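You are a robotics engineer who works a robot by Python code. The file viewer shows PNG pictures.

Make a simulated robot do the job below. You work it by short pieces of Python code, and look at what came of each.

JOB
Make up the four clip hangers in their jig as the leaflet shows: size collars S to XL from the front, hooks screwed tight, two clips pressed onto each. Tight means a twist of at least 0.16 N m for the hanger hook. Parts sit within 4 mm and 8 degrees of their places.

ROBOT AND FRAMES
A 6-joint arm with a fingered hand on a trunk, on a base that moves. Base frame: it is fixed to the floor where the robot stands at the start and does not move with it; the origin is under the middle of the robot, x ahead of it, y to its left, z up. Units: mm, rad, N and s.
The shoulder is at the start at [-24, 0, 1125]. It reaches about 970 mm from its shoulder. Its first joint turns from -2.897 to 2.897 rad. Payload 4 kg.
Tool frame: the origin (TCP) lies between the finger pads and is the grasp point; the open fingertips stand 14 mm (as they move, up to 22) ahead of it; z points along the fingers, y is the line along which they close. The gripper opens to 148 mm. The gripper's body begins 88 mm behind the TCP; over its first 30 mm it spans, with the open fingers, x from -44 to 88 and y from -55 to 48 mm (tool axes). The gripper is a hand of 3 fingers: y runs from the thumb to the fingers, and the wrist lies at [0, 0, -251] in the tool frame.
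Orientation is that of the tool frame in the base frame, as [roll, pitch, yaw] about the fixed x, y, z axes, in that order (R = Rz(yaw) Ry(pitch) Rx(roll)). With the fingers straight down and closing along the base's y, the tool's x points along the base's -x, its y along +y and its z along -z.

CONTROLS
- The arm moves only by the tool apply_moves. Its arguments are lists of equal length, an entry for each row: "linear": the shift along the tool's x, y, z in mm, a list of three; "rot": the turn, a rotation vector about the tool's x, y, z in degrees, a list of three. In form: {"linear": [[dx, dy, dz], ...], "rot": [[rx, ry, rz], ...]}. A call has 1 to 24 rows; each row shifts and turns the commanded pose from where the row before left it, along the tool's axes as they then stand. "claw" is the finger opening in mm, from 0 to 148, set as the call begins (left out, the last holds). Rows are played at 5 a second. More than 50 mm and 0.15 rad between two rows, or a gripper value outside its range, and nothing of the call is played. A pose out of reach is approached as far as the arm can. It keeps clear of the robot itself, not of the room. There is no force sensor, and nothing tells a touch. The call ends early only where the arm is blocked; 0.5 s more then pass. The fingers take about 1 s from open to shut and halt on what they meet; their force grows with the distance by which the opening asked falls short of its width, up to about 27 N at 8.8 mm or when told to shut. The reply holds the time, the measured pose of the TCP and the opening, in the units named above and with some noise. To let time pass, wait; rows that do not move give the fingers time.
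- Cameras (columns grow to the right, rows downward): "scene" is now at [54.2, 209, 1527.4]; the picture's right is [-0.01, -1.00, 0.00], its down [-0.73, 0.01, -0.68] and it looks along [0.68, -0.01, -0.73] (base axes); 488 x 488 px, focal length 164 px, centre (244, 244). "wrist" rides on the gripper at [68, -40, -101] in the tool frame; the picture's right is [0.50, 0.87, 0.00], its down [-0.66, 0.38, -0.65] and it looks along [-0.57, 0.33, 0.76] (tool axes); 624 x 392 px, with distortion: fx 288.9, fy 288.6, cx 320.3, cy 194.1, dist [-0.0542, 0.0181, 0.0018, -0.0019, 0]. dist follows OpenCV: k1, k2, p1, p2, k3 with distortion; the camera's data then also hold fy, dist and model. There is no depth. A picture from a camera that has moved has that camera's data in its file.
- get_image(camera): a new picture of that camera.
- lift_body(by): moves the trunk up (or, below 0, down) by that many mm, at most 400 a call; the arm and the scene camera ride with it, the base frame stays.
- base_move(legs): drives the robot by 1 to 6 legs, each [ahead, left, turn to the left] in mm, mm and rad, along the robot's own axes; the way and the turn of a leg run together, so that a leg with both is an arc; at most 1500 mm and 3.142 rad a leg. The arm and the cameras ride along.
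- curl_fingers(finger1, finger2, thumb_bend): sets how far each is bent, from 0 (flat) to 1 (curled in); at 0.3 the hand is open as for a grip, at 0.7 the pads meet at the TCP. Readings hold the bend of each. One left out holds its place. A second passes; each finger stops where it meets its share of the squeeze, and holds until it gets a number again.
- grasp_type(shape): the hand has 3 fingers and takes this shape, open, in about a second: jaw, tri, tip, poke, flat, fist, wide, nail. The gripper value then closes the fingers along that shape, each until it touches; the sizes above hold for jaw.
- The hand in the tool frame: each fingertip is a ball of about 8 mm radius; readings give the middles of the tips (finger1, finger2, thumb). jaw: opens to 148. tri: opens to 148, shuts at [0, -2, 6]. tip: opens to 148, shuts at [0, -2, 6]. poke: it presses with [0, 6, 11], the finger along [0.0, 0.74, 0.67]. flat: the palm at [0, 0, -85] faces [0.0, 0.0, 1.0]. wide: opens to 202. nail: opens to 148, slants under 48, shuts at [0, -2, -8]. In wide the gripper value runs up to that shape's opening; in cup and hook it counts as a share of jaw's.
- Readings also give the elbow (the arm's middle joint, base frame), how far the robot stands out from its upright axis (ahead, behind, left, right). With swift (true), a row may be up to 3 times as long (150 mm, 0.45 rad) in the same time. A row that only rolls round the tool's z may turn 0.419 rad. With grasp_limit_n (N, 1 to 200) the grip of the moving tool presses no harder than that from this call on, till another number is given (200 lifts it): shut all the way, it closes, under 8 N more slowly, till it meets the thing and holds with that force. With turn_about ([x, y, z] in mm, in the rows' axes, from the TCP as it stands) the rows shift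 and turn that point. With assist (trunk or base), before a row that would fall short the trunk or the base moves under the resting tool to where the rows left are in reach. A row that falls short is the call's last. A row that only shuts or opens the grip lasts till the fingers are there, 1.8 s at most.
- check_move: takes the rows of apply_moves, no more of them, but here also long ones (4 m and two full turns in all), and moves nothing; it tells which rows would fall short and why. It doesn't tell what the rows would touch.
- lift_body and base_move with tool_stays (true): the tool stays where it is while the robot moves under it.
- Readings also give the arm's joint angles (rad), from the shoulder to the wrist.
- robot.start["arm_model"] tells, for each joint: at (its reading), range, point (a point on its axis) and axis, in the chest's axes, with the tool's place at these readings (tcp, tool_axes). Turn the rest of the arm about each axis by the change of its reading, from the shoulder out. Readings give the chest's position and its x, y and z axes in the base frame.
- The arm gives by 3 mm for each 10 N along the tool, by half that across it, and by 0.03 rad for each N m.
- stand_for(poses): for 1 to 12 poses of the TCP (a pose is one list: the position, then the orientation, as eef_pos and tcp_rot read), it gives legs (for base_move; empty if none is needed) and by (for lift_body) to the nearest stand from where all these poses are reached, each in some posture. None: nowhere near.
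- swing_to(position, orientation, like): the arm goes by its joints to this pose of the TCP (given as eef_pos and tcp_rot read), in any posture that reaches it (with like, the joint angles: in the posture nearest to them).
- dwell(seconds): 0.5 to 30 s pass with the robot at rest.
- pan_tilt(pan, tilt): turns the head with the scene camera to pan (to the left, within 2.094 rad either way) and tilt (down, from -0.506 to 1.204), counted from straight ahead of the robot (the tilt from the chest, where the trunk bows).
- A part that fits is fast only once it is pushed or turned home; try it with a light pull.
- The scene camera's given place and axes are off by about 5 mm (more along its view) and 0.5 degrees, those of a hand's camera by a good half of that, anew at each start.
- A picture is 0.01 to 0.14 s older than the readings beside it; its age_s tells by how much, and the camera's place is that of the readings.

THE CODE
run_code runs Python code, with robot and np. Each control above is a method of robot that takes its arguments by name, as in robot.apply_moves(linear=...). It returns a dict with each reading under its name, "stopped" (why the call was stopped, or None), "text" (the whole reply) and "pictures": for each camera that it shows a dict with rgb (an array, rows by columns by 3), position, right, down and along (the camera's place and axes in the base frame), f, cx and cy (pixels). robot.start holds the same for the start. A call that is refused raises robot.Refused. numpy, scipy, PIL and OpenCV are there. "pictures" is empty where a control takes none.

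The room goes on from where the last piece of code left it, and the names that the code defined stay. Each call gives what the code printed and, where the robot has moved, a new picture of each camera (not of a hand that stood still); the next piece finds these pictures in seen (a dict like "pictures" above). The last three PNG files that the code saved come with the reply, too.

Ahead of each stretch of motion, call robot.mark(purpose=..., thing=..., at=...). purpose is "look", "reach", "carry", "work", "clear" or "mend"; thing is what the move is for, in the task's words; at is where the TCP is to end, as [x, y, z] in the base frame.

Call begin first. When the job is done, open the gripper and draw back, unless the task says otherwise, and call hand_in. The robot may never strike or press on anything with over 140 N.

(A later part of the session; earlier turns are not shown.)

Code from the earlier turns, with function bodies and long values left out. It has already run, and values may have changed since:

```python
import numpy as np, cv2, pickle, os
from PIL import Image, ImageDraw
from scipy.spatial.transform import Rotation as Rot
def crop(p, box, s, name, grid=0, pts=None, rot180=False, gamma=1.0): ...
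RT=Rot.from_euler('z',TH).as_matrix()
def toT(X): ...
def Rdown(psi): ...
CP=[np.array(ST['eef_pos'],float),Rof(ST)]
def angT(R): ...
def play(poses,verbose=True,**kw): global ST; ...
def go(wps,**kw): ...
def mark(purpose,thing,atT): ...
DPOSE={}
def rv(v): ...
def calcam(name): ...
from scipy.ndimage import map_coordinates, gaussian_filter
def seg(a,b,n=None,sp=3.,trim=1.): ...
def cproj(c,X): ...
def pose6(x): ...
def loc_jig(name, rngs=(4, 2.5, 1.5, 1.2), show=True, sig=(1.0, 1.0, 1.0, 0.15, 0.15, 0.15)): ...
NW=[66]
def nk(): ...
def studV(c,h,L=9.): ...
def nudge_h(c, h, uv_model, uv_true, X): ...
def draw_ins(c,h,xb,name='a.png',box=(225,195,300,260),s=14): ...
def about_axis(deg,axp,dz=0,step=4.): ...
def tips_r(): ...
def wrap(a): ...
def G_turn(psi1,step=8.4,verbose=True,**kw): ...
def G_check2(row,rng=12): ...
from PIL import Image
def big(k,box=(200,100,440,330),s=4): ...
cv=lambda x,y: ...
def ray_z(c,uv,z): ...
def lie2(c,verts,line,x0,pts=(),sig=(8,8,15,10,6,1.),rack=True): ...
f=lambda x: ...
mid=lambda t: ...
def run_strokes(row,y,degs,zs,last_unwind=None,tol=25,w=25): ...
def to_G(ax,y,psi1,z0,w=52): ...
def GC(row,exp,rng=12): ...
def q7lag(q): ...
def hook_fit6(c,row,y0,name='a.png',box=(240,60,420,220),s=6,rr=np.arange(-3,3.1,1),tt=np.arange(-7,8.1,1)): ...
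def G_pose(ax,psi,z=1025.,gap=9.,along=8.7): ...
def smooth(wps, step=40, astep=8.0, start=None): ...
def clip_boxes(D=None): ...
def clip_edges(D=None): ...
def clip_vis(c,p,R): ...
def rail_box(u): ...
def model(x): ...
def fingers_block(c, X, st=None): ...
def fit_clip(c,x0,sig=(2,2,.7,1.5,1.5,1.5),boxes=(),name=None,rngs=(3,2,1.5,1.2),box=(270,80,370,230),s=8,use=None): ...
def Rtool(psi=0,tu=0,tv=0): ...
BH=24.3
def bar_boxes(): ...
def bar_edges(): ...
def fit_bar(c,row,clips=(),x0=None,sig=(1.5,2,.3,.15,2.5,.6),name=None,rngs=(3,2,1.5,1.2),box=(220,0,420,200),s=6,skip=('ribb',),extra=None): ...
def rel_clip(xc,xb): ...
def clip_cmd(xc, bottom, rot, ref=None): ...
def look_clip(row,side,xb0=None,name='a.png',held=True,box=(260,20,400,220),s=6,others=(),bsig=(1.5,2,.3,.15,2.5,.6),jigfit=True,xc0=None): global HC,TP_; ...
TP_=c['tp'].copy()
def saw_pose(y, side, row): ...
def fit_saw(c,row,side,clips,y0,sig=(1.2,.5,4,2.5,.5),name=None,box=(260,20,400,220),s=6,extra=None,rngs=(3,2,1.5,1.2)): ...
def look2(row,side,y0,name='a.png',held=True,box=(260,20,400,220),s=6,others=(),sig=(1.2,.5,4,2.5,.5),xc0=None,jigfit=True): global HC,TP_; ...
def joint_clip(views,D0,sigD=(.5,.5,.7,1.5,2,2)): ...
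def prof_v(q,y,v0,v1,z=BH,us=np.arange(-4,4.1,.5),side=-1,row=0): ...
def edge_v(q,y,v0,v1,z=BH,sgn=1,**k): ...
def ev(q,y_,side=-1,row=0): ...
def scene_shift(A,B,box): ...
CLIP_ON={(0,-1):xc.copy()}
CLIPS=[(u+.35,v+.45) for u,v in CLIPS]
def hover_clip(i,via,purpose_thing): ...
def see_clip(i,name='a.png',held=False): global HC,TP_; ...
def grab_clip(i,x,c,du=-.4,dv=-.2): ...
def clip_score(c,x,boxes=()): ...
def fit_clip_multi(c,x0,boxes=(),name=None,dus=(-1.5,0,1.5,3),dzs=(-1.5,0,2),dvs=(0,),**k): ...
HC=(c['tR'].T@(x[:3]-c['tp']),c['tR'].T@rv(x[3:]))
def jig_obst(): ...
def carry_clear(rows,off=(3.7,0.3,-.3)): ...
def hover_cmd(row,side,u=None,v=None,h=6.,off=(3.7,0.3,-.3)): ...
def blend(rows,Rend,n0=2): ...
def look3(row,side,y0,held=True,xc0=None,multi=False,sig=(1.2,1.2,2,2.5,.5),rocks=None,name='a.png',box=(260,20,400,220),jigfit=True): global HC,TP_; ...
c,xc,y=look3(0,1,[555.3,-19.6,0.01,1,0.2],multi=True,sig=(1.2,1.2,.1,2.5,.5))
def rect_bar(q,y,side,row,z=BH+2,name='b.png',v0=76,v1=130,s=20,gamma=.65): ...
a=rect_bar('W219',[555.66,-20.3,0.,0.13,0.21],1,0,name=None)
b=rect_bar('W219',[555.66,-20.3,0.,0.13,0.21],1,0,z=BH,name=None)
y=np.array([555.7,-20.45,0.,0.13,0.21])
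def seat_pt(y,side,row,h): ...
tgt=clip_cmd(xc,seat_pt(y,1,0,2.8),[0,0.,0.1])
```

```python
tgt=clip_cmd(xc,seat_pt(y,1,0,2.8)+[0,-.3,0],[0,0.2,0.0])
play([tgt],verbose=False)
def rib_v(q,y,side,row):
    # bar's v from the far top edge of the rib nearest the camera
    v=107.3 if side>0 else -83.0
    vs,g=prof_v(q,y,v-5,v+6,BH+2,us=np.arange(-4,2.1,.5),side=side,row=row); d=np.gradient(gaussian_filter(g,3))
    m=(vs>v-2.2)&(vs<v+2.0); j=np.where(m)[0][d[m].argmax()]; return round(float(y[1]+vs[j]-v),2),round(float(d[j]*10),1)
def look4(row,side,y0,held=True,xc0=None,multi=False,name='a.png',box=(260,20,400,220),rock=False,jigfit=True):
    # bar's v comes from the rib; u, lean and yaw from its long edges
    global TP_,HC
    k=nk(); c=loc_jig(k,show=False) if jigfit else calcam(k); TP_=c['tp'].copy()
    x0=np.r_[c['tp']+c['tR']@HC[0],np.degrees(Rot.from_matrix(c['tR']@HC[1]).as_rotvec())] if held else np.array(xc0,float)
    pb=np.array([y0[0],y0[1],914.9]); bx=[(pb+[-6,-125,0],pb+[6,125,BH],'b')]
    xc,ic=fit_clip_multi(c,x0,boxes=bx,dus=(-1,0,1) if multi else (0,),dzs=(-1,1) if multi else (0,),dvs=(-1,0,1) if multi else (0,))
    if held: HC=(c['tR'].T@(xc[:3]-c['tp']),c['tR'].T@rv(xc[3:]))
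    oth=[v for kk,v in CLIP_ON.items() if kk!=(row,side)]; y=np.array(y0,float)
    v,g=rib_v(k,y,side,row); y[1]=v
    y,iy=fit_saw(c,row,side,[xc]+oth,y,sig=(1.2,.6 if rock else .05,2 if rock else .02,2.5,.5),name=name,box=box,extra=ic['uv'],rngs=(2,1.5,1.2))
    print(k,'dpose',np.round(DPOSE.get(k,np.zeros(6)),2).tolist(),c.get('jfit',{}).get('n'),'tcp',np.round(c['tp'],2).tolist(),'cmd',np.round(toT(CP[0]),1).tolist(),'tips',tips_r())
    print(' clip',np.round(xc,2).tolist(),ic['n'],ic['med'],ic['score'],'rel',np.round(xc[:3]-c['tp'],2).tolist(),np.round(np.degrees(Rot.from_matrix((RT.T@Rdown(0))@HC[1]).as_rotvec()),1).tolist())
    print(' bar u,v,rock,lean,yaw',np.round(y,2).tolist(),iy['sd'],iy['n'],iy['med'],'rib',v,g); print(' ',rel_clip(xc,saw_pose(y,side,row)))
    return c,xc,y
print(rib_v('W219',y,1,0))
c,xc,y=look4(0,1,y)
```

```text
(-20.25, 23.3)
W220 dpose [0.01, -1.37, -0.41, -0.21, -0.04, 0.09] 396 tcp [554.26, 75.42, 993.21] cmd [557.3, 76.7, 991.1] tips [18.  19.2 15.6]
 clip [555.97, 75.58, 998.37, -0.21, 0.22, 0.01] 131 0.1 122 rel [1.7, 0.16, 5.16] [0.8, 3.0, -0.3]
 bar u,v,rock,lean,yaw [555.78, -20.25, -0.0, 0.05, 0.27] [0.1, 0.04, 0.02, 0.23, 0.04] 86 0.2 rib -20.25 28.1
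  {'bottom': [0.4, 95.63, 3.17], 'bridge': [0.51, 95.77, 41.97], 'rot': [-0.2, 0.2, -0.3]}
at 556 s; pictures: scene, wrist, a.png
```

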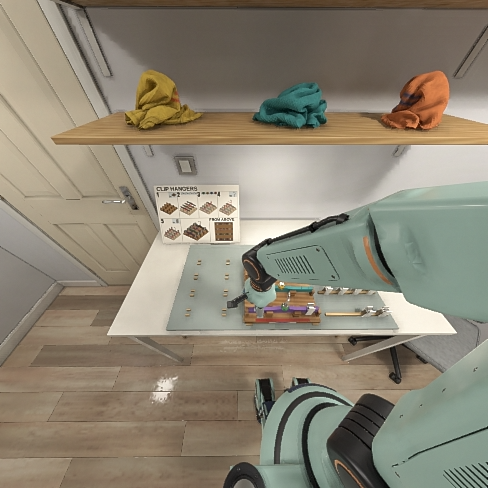

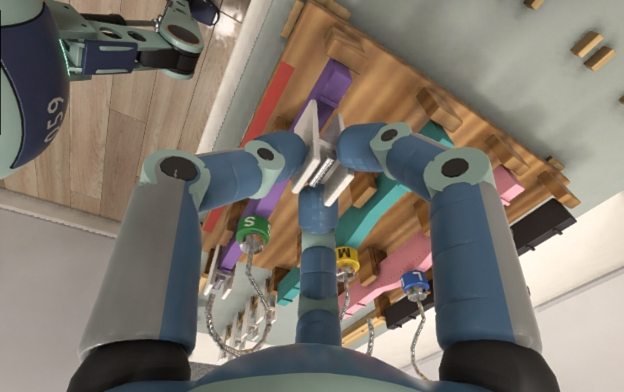

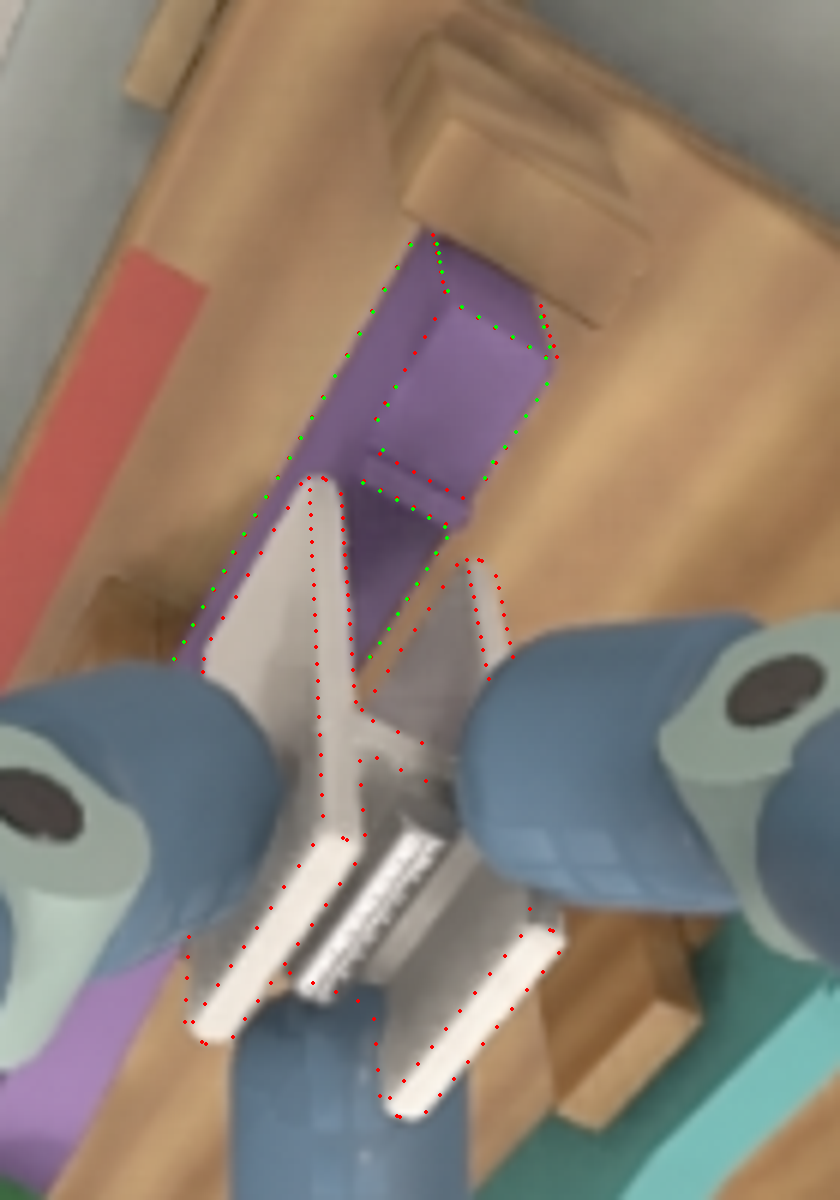

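```python
mark('work','press the clip onto the S hanger',[555,75.2,953])
p0=toT(CP[0])
go([(p0+[-.2,-.3,-8],None,4)],verbose=False)
c,xc,y2=look4(0,1,y,rock=True)
ok=abs(y2[2])<.8 and abs(y2[1]-y[1])<.8
print(ok)
if ok:
    r=rel_clip(xc,saw_pose(np.r_[y2[:2],0,y2[3:]],1,0))['bridge']; p0=toT(CP[0])
    go([(p0+[-r[0]*.6,95.1-r[1],-(r[2]-5.2)],None,10)],verbose=False)
    c,xc,y2=look4(0,1,y,rock=True); crop(c,(275,85,365,215),9,'c.png',gamma=.6)
```

```text
W221 dpose [-0.31, -0.59, -0.41, -0.11, -0.09, 0.07] 397 tcp [554.2, 75.16, 984.38] cmd [557.1, 76.4, 983.1] tips [18.  19.2 15.6]
 clip [555.97, 75.53, 989.52, -0.26, 0.23, 0.76] 120 0.12 108 rel [1.77, 0.37, 5.14] [0.8, 3.0, 0.5]
 bar u,v,rock,lean,yaw [555.62, -20.88, 0.48, 0.66, -0.21] [0.13, 0.08, 0.08, 0.3, 0.05] 73 0.32 rib -20.35 27.8
  {'bottom': [-0.44, 95.99, -5.4], 'bridge': [-0.73, 95.84, 33.4], 'rot': [0.2, -0.4, 1.0]}
True
W222 dpose [0.04, -0.46, 0.18, -0.1, -0.04, 0.06] 368 tcp [554.12, 73.99, 956.04] cmd [557.5, 75.1, 955.2] tips [18.  19.2 15.6]
 clip [555.6, 74.31, 961.44, 0.43, -0.53, 0.81] 105 0.1 102 rel [1.48, 0.32, 5.41] [1.4, 2.3, 0.5]
 bar u,v,rock,lean,yaw [556.1, -20.57, 1.25, 0.72, -0.13] [0.15, 0.09, 0.1, 0.29, 0.06] 68 0.28 rib -19.45 24.5
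  {'bottom': [-0.1, 95.49, -33.04], 'bridge': [-0.94, 94.35, 5.74], 'rot': [1.7, -1.3, 0.9]}
at 559 s; pictures: scene, wrist, a.png, c.png
```

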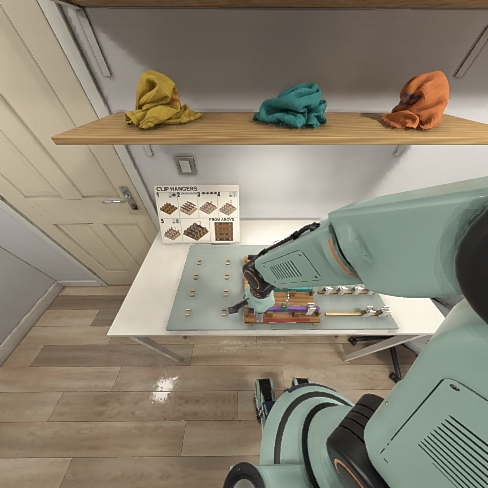

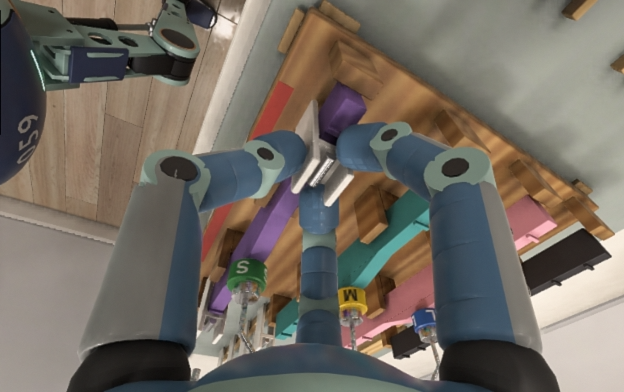

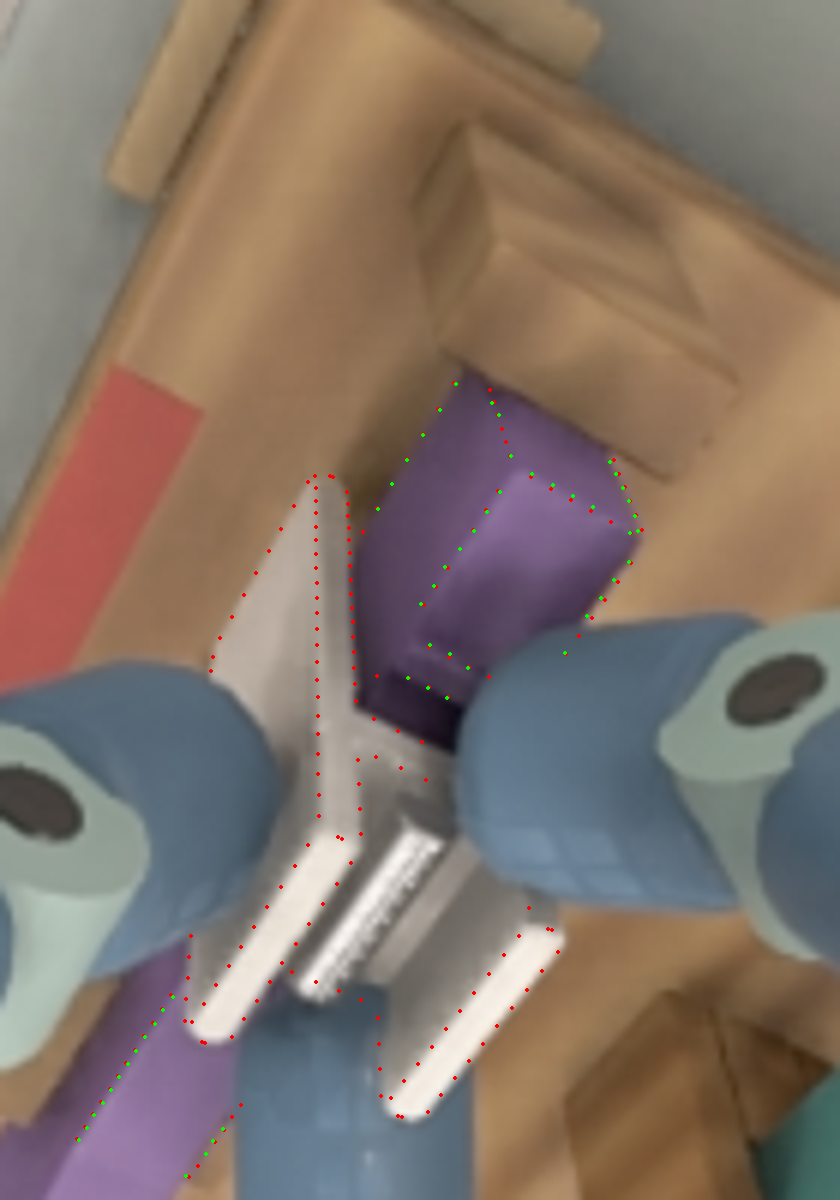

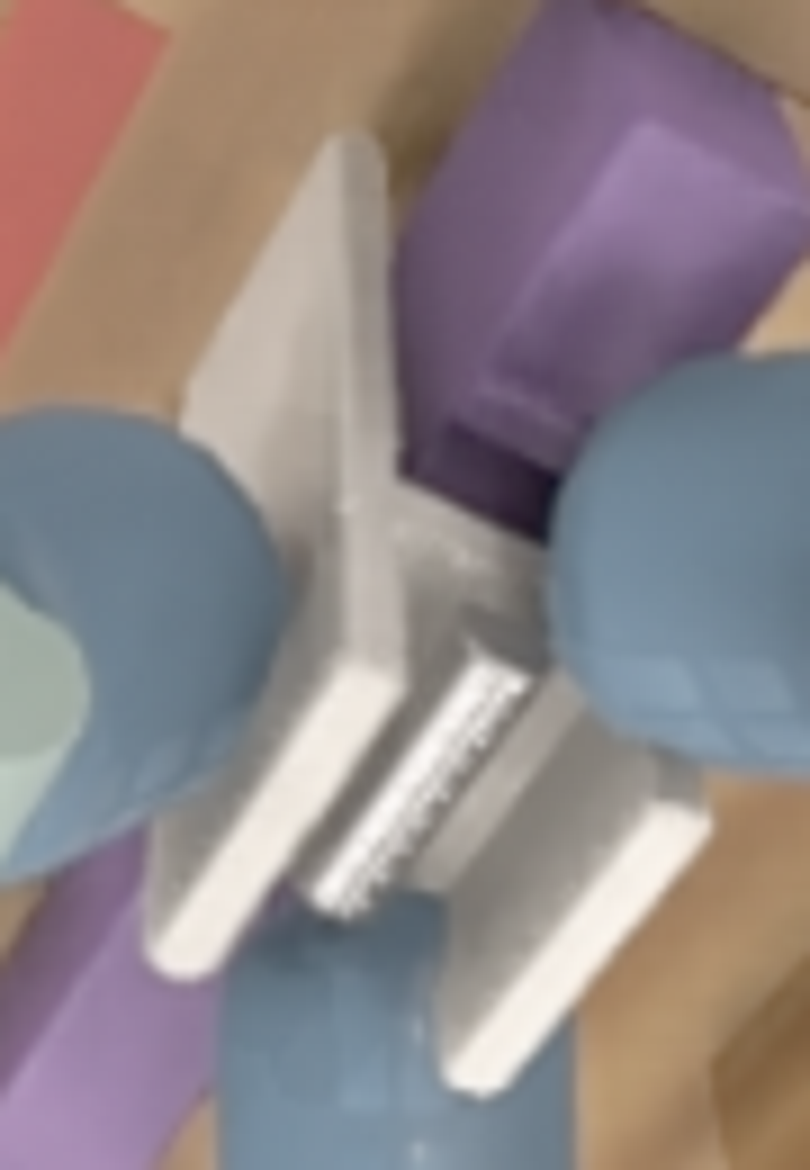

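```python
def far_check(q,xc_,name=None):
    cc=calcam(q); out=[]
    for dz in (0,2.5,5,8):
        s=np.array(xc_,float)+[0,0,dz,0,0,0]; bx=[(np.array([s[0]-6,-146,914.9]),np.array([s[0]+6,105,941.2]),'b')]
        x1,i1=fit_clip(cc,s,sig=(1,.05,3,.5,1,.2),boxes=bx,rngs=(2,1.5,1.2,1.0)); out.append((clip_score(cc,x1,bx),x1))
    out.sort(key=lambda t:-t[0]); uv=cproj(cc,out[0][1][None,:3])[0]
    if name: fit_clip(cc,out[0][1],sig=(1,.05,3,.5,1,.2),boxes=bx,rngs=(1.2,1.),name=name,box=(int(uv[0])-35,int(uv[1])-60,int(uv[0])+45,int(uv[1])+20),s=12)
    return np.round(out[0][1],2).tolist(),round(out[0][0])
for q in ('W219','W220','W221','W222'): print(q,far_check(q,[555.8,-115.4,958.3,0,.2,.2],name='b.png'))
def collar_pts(row,y,side): 
    p,R=pose6(saw_pose(y,side,row)); return p,R
```

```text
W219 ([555.9, -115.4, 958.38, -0.01, 1.33, 0.22], 46)
W220 ([555.52, -115.4, 959.14, 0.08, -0.16, 0.18], 40)
W221 ([555.73, -115.4, 958.17, -0.08, 0.42, 0.2], 37)
W222 ([555.44, -115.4, 962.6, -0.04, 0.43, 0.22], 25)
at 559 s; pictures: b.png
```

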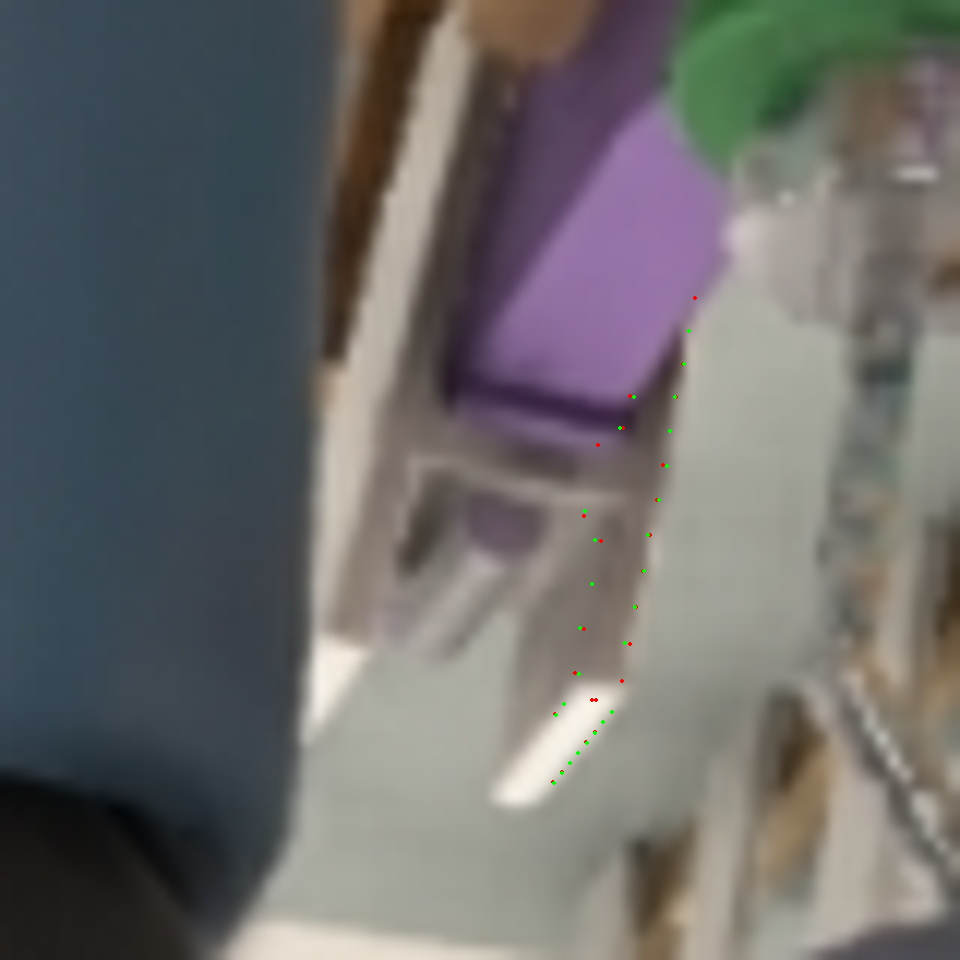

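```python
def rect_face(q,p,R,vface,z0,z1,s=24,gamma=.7,marks=()):
    cc=calcam(q); zs=np.arange(z1,z0,-1/s); us=np.arange(-12,12,1/s); Z,U=np.meshgrid(zs,us,indexing='ij')
    P=np.c_[U.ravel(),np.full(U.size,vface),Z.ravel()]@R.T+p; uv=cproj(cc,P); G=255*(np.asarray(cc['rgb'],float)/255)**gamma
    im=np.stack([map_coordinates(G[...,ch],[uv[:,1],uv[:,0]],order=3).reshape(U.shape) for ch in range(3)],-1)
    I=Image.fromarray(im.clip(0,255).astype(np.uint8)); d=ImageDraw.Draw(I)
    for z in range(int(np.ceil(z0)),int(z1)+1):
        Y=(z1-z)*s; d.line([0,Y,20 if z%5==0 else 8,Y],fill=(255,255,0))
        if z%5==0: d.text((22,Y-5),str(z),fill=(255,255,0))
    o=R.T@(cc['position']-p)
    for (v,z) in marks:
        zz=o[2]+(z-o[2])*(vface-o[1])/(v-o[1]); Y=(z1-zz)*s; d.line([I.width/2-15,Y,I.width/2+15,Y],fill=(255,0,0))
    print(q,'elev',round(np.degrees(np.arctan2(o[2],o[1]-vface)),1))
    return np.array(I)
ims=[]
for q,y_ in (('W221',[555.7,-20.3,0,0.1,.2]),('W222',[555.7,-20.3,1.45,0.3,.2])):
    p,R=pose6(saw_pose(y_,1,0)); ims.append(rect_face(q,p+R@[0,0,BH],R,-84.,-8,28,marks=((-80,0),(-80,2),(-83,2))))
ims.append(rect_face('W203',np.r_[CLIPS[4][0],CLIPS[4][1],928.6-17],np.eye(3),11.,-8,28))
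Image.fromarray(np.hstack(ims)).save('b.png')
```

```text
W221 elev 30.3
W222 elev 26.1
W203 elev 45.5
at 559 s; pictures: b.png
```

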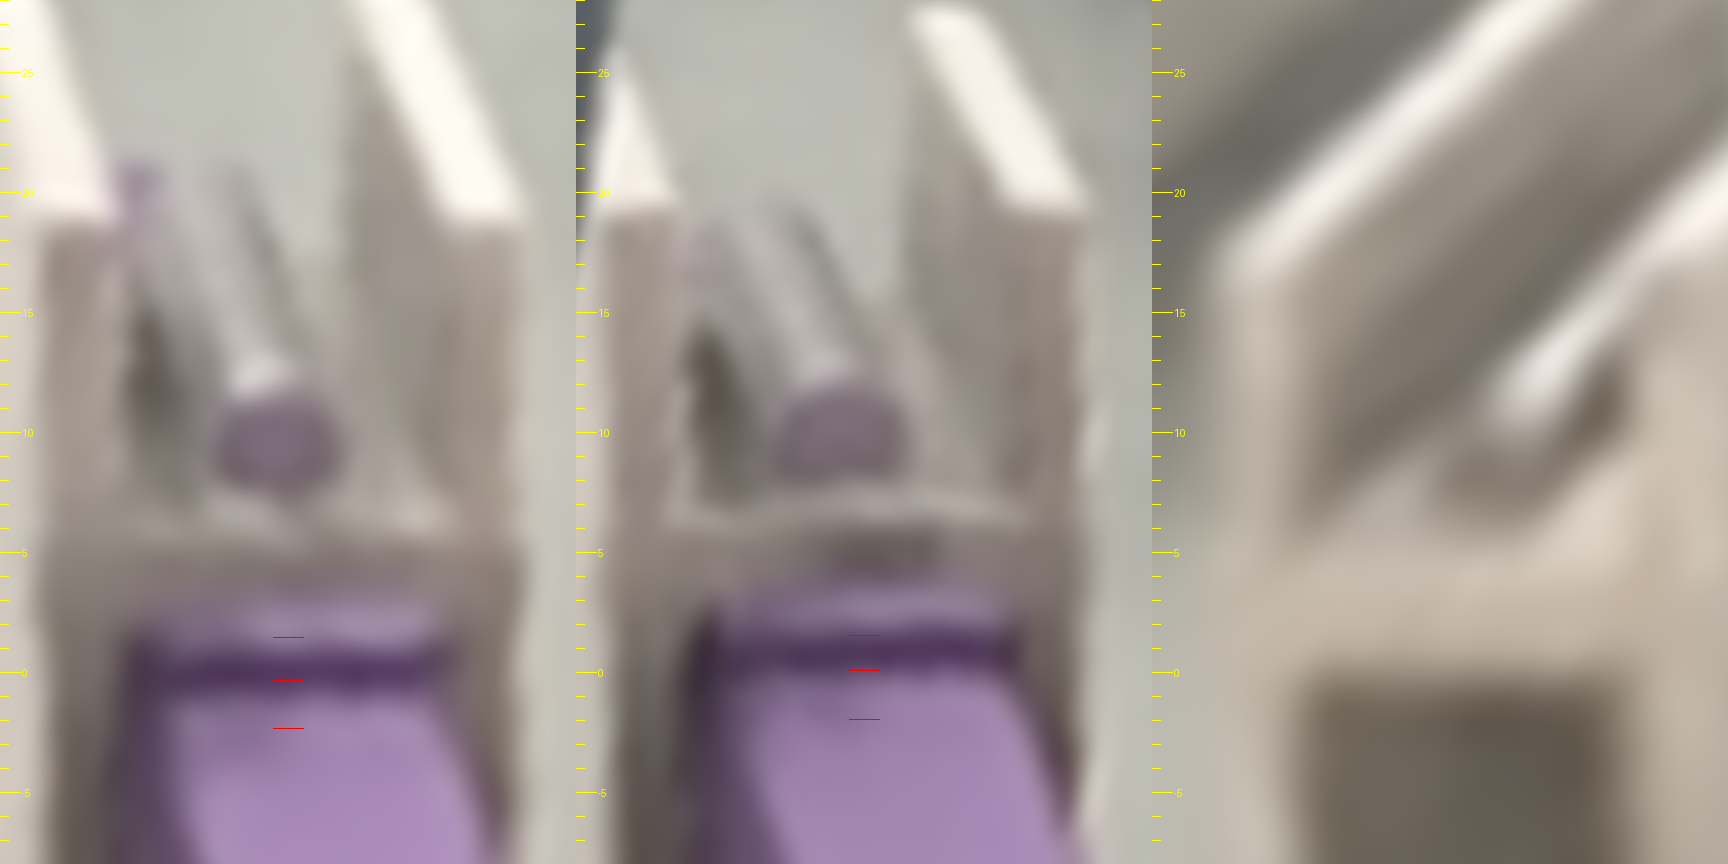

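```python
BH=25.8; RIB=[(80.2,83.2),(106.9,109.9)]; EB,LB=bar_edges()
def seat_pt(y,side,row,h): 
    p,R=pose6(saw_pose(y,side,row)); return p+R@[0,side*95.0,BH+h]
def rib_v(q,y,side,row):
    v=106.9 if side>0 else -83.2
    vs,g=prof_v(q,y,v-5,v+6,BH+2,us=np.arange(-4,2.1,.5),side=side,row=row); d=np.gradient(gaussian_filter(g,3))
    m=(vs>v-2.2)&(vs<v+2.0); j=np.where(m)[0][d[m].argmax()]; return round(float(y[1]+vs[j]-v),2),round(float(d[j]*10),1)
print(rib_v('W220',[555.3,-19.5,0,0,.2],1,0),rib_v('W215',[555.3,-19.5,0,0,.2],-1,0))
p0=toT(CP[0])
go([(p0+[0.3,1.6,1.3],None,4)],verbose=False)
go([(toT(CP[0]),None,4,1)],claw=33,verbose=False)
c,xc,y2=look4(0,1,[555.3,-19.4,0,0,.2],held=False,xc0=[555.4,75.6,958.3,0,0,0],multi=True); crop(c,(275,85,365,215),9,'c.png',gamma=.6)
print(far_check('W%d'%NW[0],[555.8,-115.4,958.3,0,.2,.2]))
```

```text
(-19.3, 28.2) (-18.4, 41.7)
W223 dpose [0.15, -0.97, -0.51, -0.14, -0.12, 0.01] 376 tcp [554.11, 75.01, 956.84] cmd [557.8, 76.7, 956.5] tips [24.2 22.8 24. ]
 clip [556.43, 75.3, 959.44, 1.09, 0.37, 0.09] 127 0.11 121 rel [2.31, 0.29, 2.6] [1.4, 2.3, 0.5]
 bar u,v,rock,lean,yaw [555.36, -19.31, 0.01, -0.28, 0.29] [0.39, 0.04, 0.02, 0.9, 0.05] 59 0.18 rib -19.3 41.7
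  {'bottom': [1.13, 95.68, -37.25], 'bridge': [1.56, 94.93, 1.54], 'rot': [1.1, 0.6, -0.2]}
([555.1, -115.4, 958.46, 0.34, -0.28, 0.17], 45)
at 560 s; pictures: scene, wrist, a.png, c.png
```

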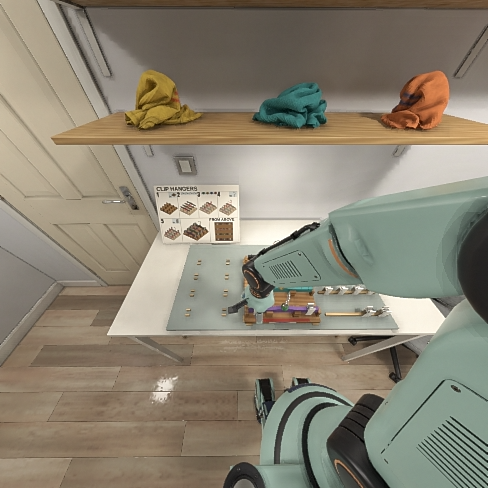

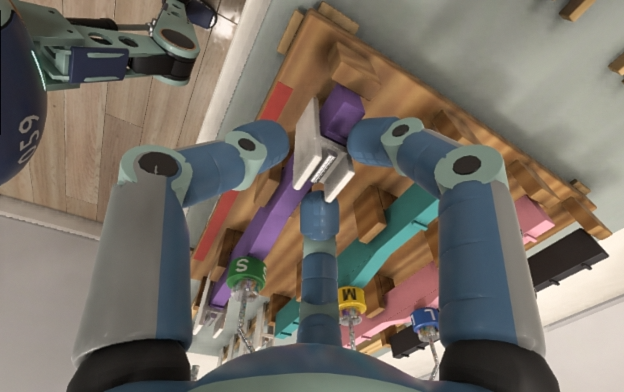

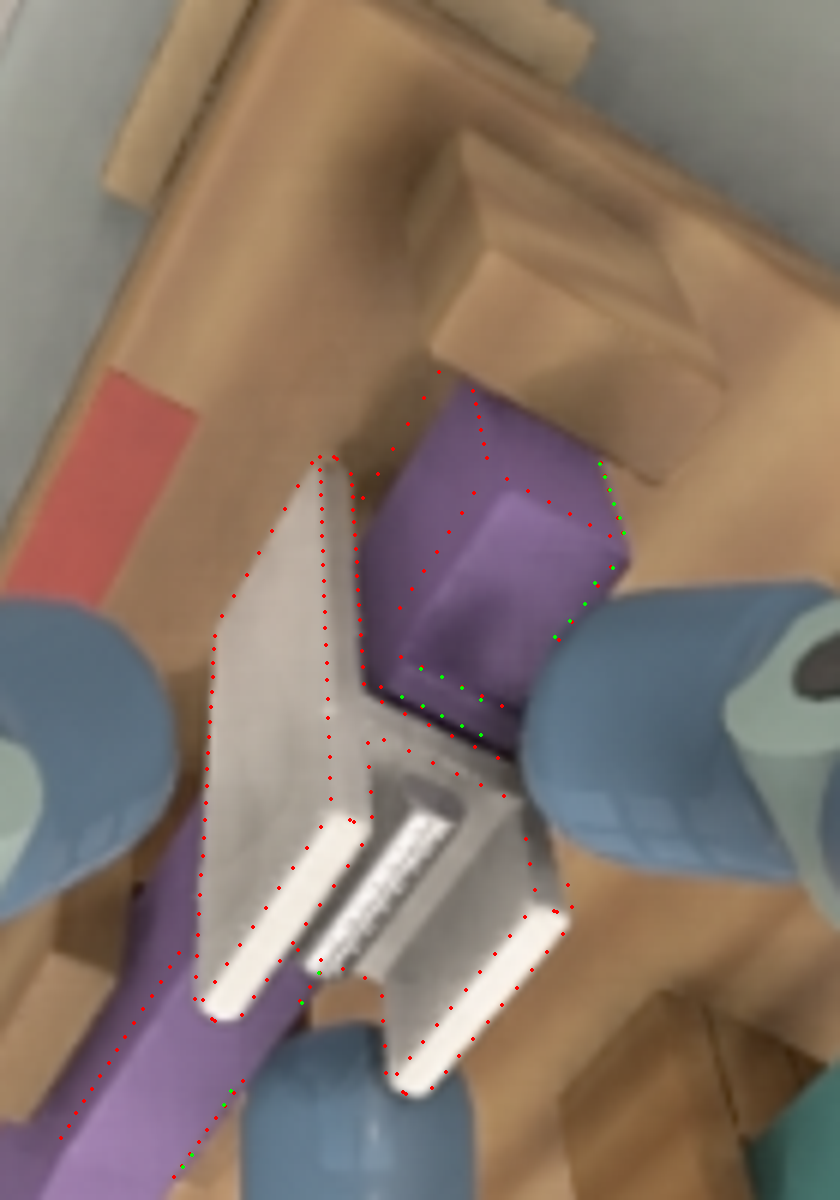

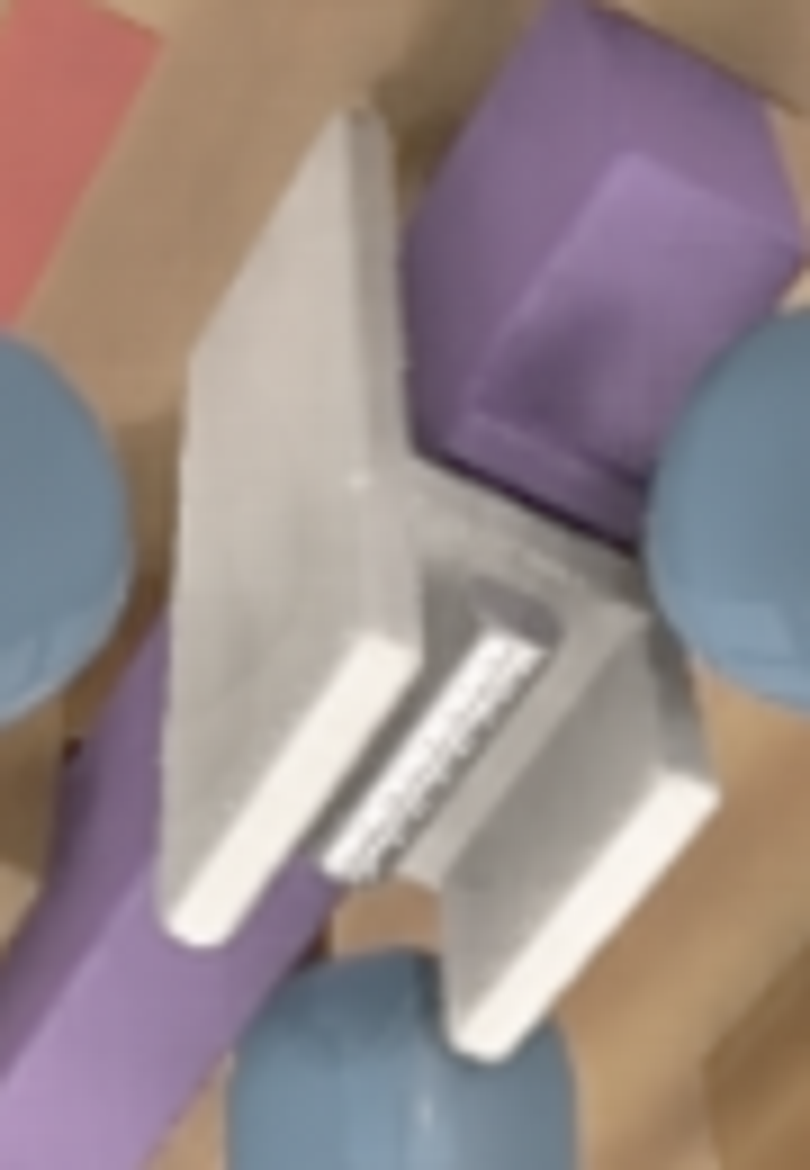

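```python
def bar_multi(c,row,side,clips,y0,sig,name=None,box=(260,20,400,220),extra=None):
    best=None
    for du in (-1.1,0,1.1):
        for dl in (-1.5,1.5):
            s=np.array(y0,float)+[du,0,0,dl,0]; y,iy=fit_saw(c,row,side,clips,s,sig=sig,rngs=(2,1.5,1.2))
            e=np.linalg.norm(iy['q'][:,None]-iy['uv'][None],axis=2).min(1); sc=(e<.6).sum()
            if best is None or sc>best[0]: best=(sc,y)
    return fit_saw(c,row,side,clips,best[1],sig=sig,name=name,box=box,extra=extra,rngs=(1.5,1.2))
def look4(row,side,y0,held=True,xc0=None,multi=False,name='a.png',box=(260,20,400,220),rock=False,jigfit=True,k=None):
    global TP_,HC
    k=k or nk(); c=loc_jig(k,show=False) if jigfit else calcam(k); TP_=c['tp'].copy()
    x0=np.r_[c['tp']+c['tR']@HC[0],np.degrees(Rot.from_matrix(c['tR']@HC[1]).as_rotvec())] if xc0 is None else np.array(xc0,float)
    pb=np.array([y0[0],y0[1],914.9]); bx=[(pb+[-6,-125,0],pb+[6,125,BH],'b')]
    xc,ic=fit_clip_multi(c,x0,boxes=bx,dus=(-1,0,1) if multi else (0,),dzs=(-1,1) if multi else (0,),dvs=(-1,0,1) if multi else (0,))
    if held: HC=(c['tR'].T@(xc[:3]-c['tp']),c['tR'].T@rv(xc[3:]))
    oth=[v for kk,v in CLIP_ON.items() if kk!=(row,side)]; y=np.array(y0,float)
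    v,g=rib_v(k,y,side,row); y[1]=v
    y,iy=bar_multi(c,row,side,[xc]+oth,y,(1.2,.6 if rock else .05,2 if rock else .02,2.5,.5),name=name,box=box,extra=ic['uv'])
    print(k,'dpose',np.round(DPOSE.get(k,np.zeros(6)),2).tolist(),c.get('jfit',{}).get('n'),'tcp',np.round(c['tp'],2).tolist(),'cmd',np.round(toT(CP[0]),1).tolist(),'tips',tips_r())
    print(' clip',np.round(xc,2).tolist(),ic['n'],ic['med'],ic['score'],'rel',np.round(xc[:3]-c['tp'],2).tolist(),np.round(np.degrees(Rot.from_matrix((RT.T@Rdown(0))@HC[1]).as_rotvec()),1).tolist())
    print(' bar u,v,rock,lean,yaw',np.round(y,2).tolist(),iy['sd'],iy['n'],iy['med'],'rib',v,g); print(' ',rel_clip(xc,saw_pose(y,side,row)))
    return c,xc,y
c,xc,y2=look4(0,1,[555.6,-19.4,0,0,.2],held=False,xc0=xc,k='W223',name='b.png')
p0=toT(CP[0])
go([(p0+[2.9,0.2,1.6],Rtool(0,0,0),5)],verbose=False)
go([(toT(CP[0]),None,10,1)],claw=12,grasp_limit_n=15,verbose=False)
c,xc,y2=look4(0,1,y2,xc0=xc,multi=True)
```

```text
W223 dpose [0.15, -0.97, -0.51, -0.14, -0.12, 0.01] 376 tcp [554.11, 75.01, 956.84] cmd [557.8, 76.7, 956.5] tips [24.2 22.8 24. ]
 clip [556.43, 75.3, 959.44, 1.09, 0.37, 0.09] 127 0.11 121 rel [2.31, 0.29, 2.6] [1.4, 2.3, 0.5]
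 bar u,v,rock,lean,yaw [553.24, -19.32, 0.01, 5.33, -0.25] [0.16, 0.04, 0.02, 0.33, 0.03] 77 0.14 rib -19.3 41.9
  {'bottom': [3.44, 95.71, -36.95], 'bridge': [0.09, 94.96, 1.7], 'rot': [1.1, -5.0, 0.4]}
W224 dpose [0.34, -1.52, -0.11, -0.12, -0.06, 0.02] 375 tcp [557.05, 75.05, 958.82] cmd [560.7, 76.9, 958.1] tips [17.5 18.2 15.1]
 clip [557.53, 75.02, 961.0, 2.24, 1.81, 1.06] 89 0.13 80 rel [0.47, -0.02, 2.18] [2.2, 2.0, 1.3]
 bar u,v,rock,lean,yaw [553.12, -19.66, 0.0, 6.59, -0.36] [0.22, 0.04, 0.02, 0.49, 0.05] 58 0.2 rib -19.62 25.6
  {'bottom': [3.13, 96.87, -35.29], 'bridge': [-0.08, 95.36, 3.35], 'rot': [2.2, -4.8, 1.5]}
at 562 s; pictures: scene, wrist, b.png, a.png
```

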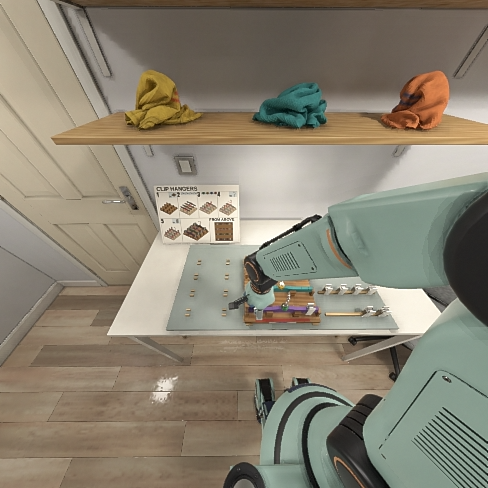

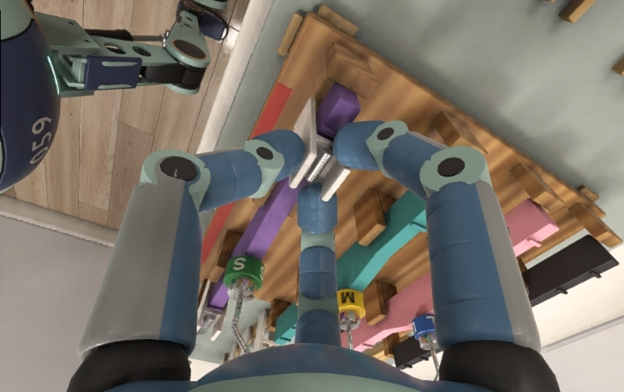

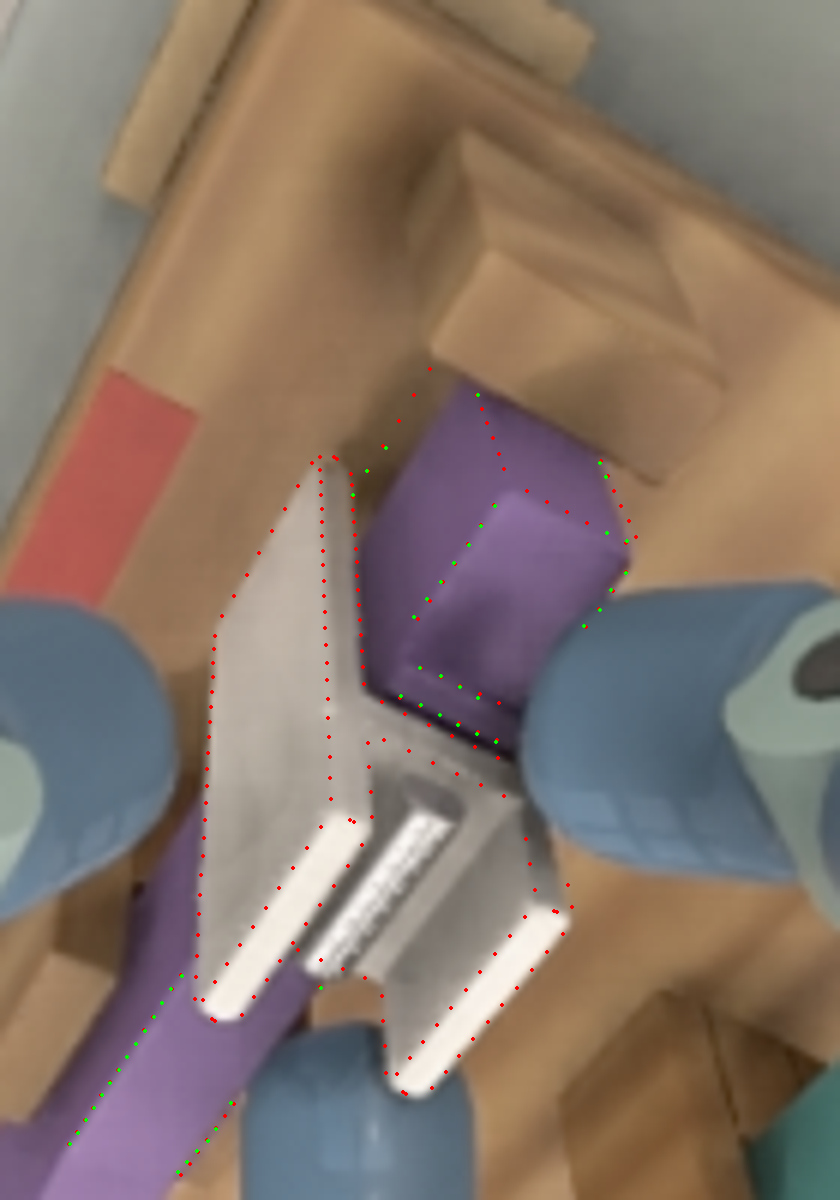

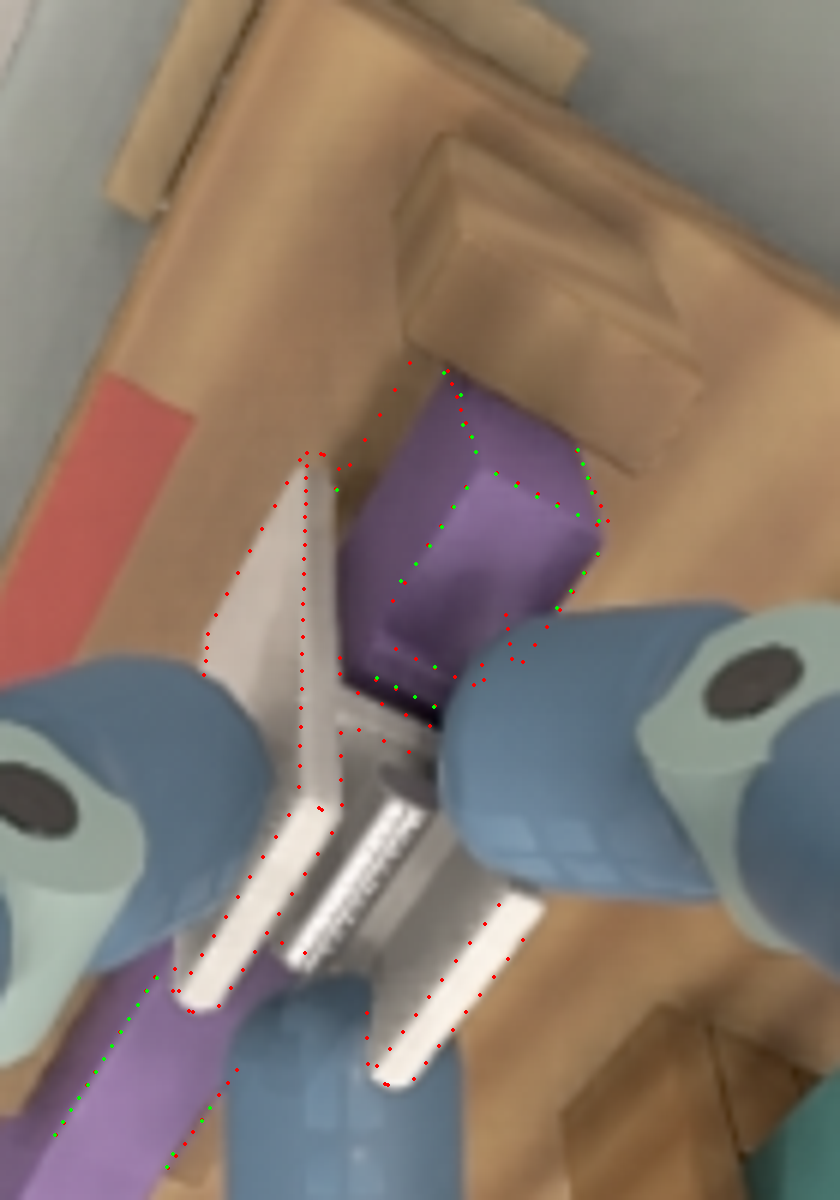

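```python
ZB=1.5
def bar_boxes(): 
    B=[(np.array([-6,-125,ZB]),np.array([6,125,BH]),'b')]
    for s in (-1,1):
        for a,b in RIB: B.append((np.array([-6,min(s*a,s*b),BH-1]),np.array([6,max(s*a,s*b),BH+2]),'r'))
    return B
def bar_edges():
    E=[];lab=[]
    def add(p,q,l,**k): e=seg(p,q,**k); E.append(e); lab.extend([l]*len(e))
    for s in (-1,1):
        for u in (-5.88,5.88):
            for a,b in ((46,80),(83,107),(110,124.6)): add([u,s*a,BH],[u,s*b,BH],'top',sp=2,trim=2)
            add([u,s*64,ZB],[u,s*124.6,ZB],'bot',sp=2.5); add([u,s*124.6,ZB],[u,s*124.6,BH],'end',sp=2.5,trim=2)
        add([-6,s*124.6,BH],[6,s*124.6,BH],'end',n=6,trim=1.5)
        for a,b in RIB:
            for v in (a,b):
                add([-6,s*v,BH+2],[6,s*v,BH+2],'ribt',n=6,trim=1.5); add([-6,s*v,BH],[6,s*v,BH],'ribb',n=6,trim=1.5)
    return np.vstack(E),np.array(lab)
EB,LB=bar_edges()
HC_=HC
for q in ('W220','W223'):
    cc=calcam(q); print(q,bar_multi(cc,0,1,[[556,75.5,998.4 if q=='W220' else 959.4,0,0,0]],[555.6,-19.4,0,0,.2],(1.2,.5,.02,1.5,.5),name='b.png')[0])
p0=toT(CP[0])
go([(p0+[-.6,0.3,-3.8],Rtool(0,-1.2,-.8),2)],verbose=False)
c,xc,y2=look4(0,1,[555.6,-19.4,0.3,0,.2],rock=True,multi=True); crop(c,(275,85,365,215),9,'c.png',gamma=.6)
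print(far_check('W%d'%NW[0],[555.8,-115.4,958.3,0,.2,.2]))
```

```text
W220 [555.2 -19.4   0.    0.3   0.2]
W223 [555.5 -19.4   0.    0.4  -0.2]
W225 dpose [0.07, -0.91, 0.21, -0.06, -0.05, 0.09] 370 tcp [557.13, 76.29, 956.4] cmd [560.1, 77.2, 954.3] tips [17.5 18.2 15.1]
 clip [558.05, 76.49, 958.56, -0.37, 1.94, 0.04] 92 0.16 85 rel [0.92, 0.19, 2.17] [0.7, 3.0, 0.3]
 bar u,v,rock,lean,yaw [553.27, -19.26, 1.29, 6.89, -0.24] [0.2, 0.13, 0.15, 0.38, 0.07] 61 0.13 rib -18.3 29.1
  {'bottom': [3.85, 95.66, -36.92], 'bridge': [0.51, 95.03, 1.73], 'rot': [0.9, -4.9, 0.4]}
([555.62, -115.4, 964.13, -0.04, 0.87, 0.2], 17)
at 563 s; pictures: scene, wrist, b.png, a.png, c.png
```

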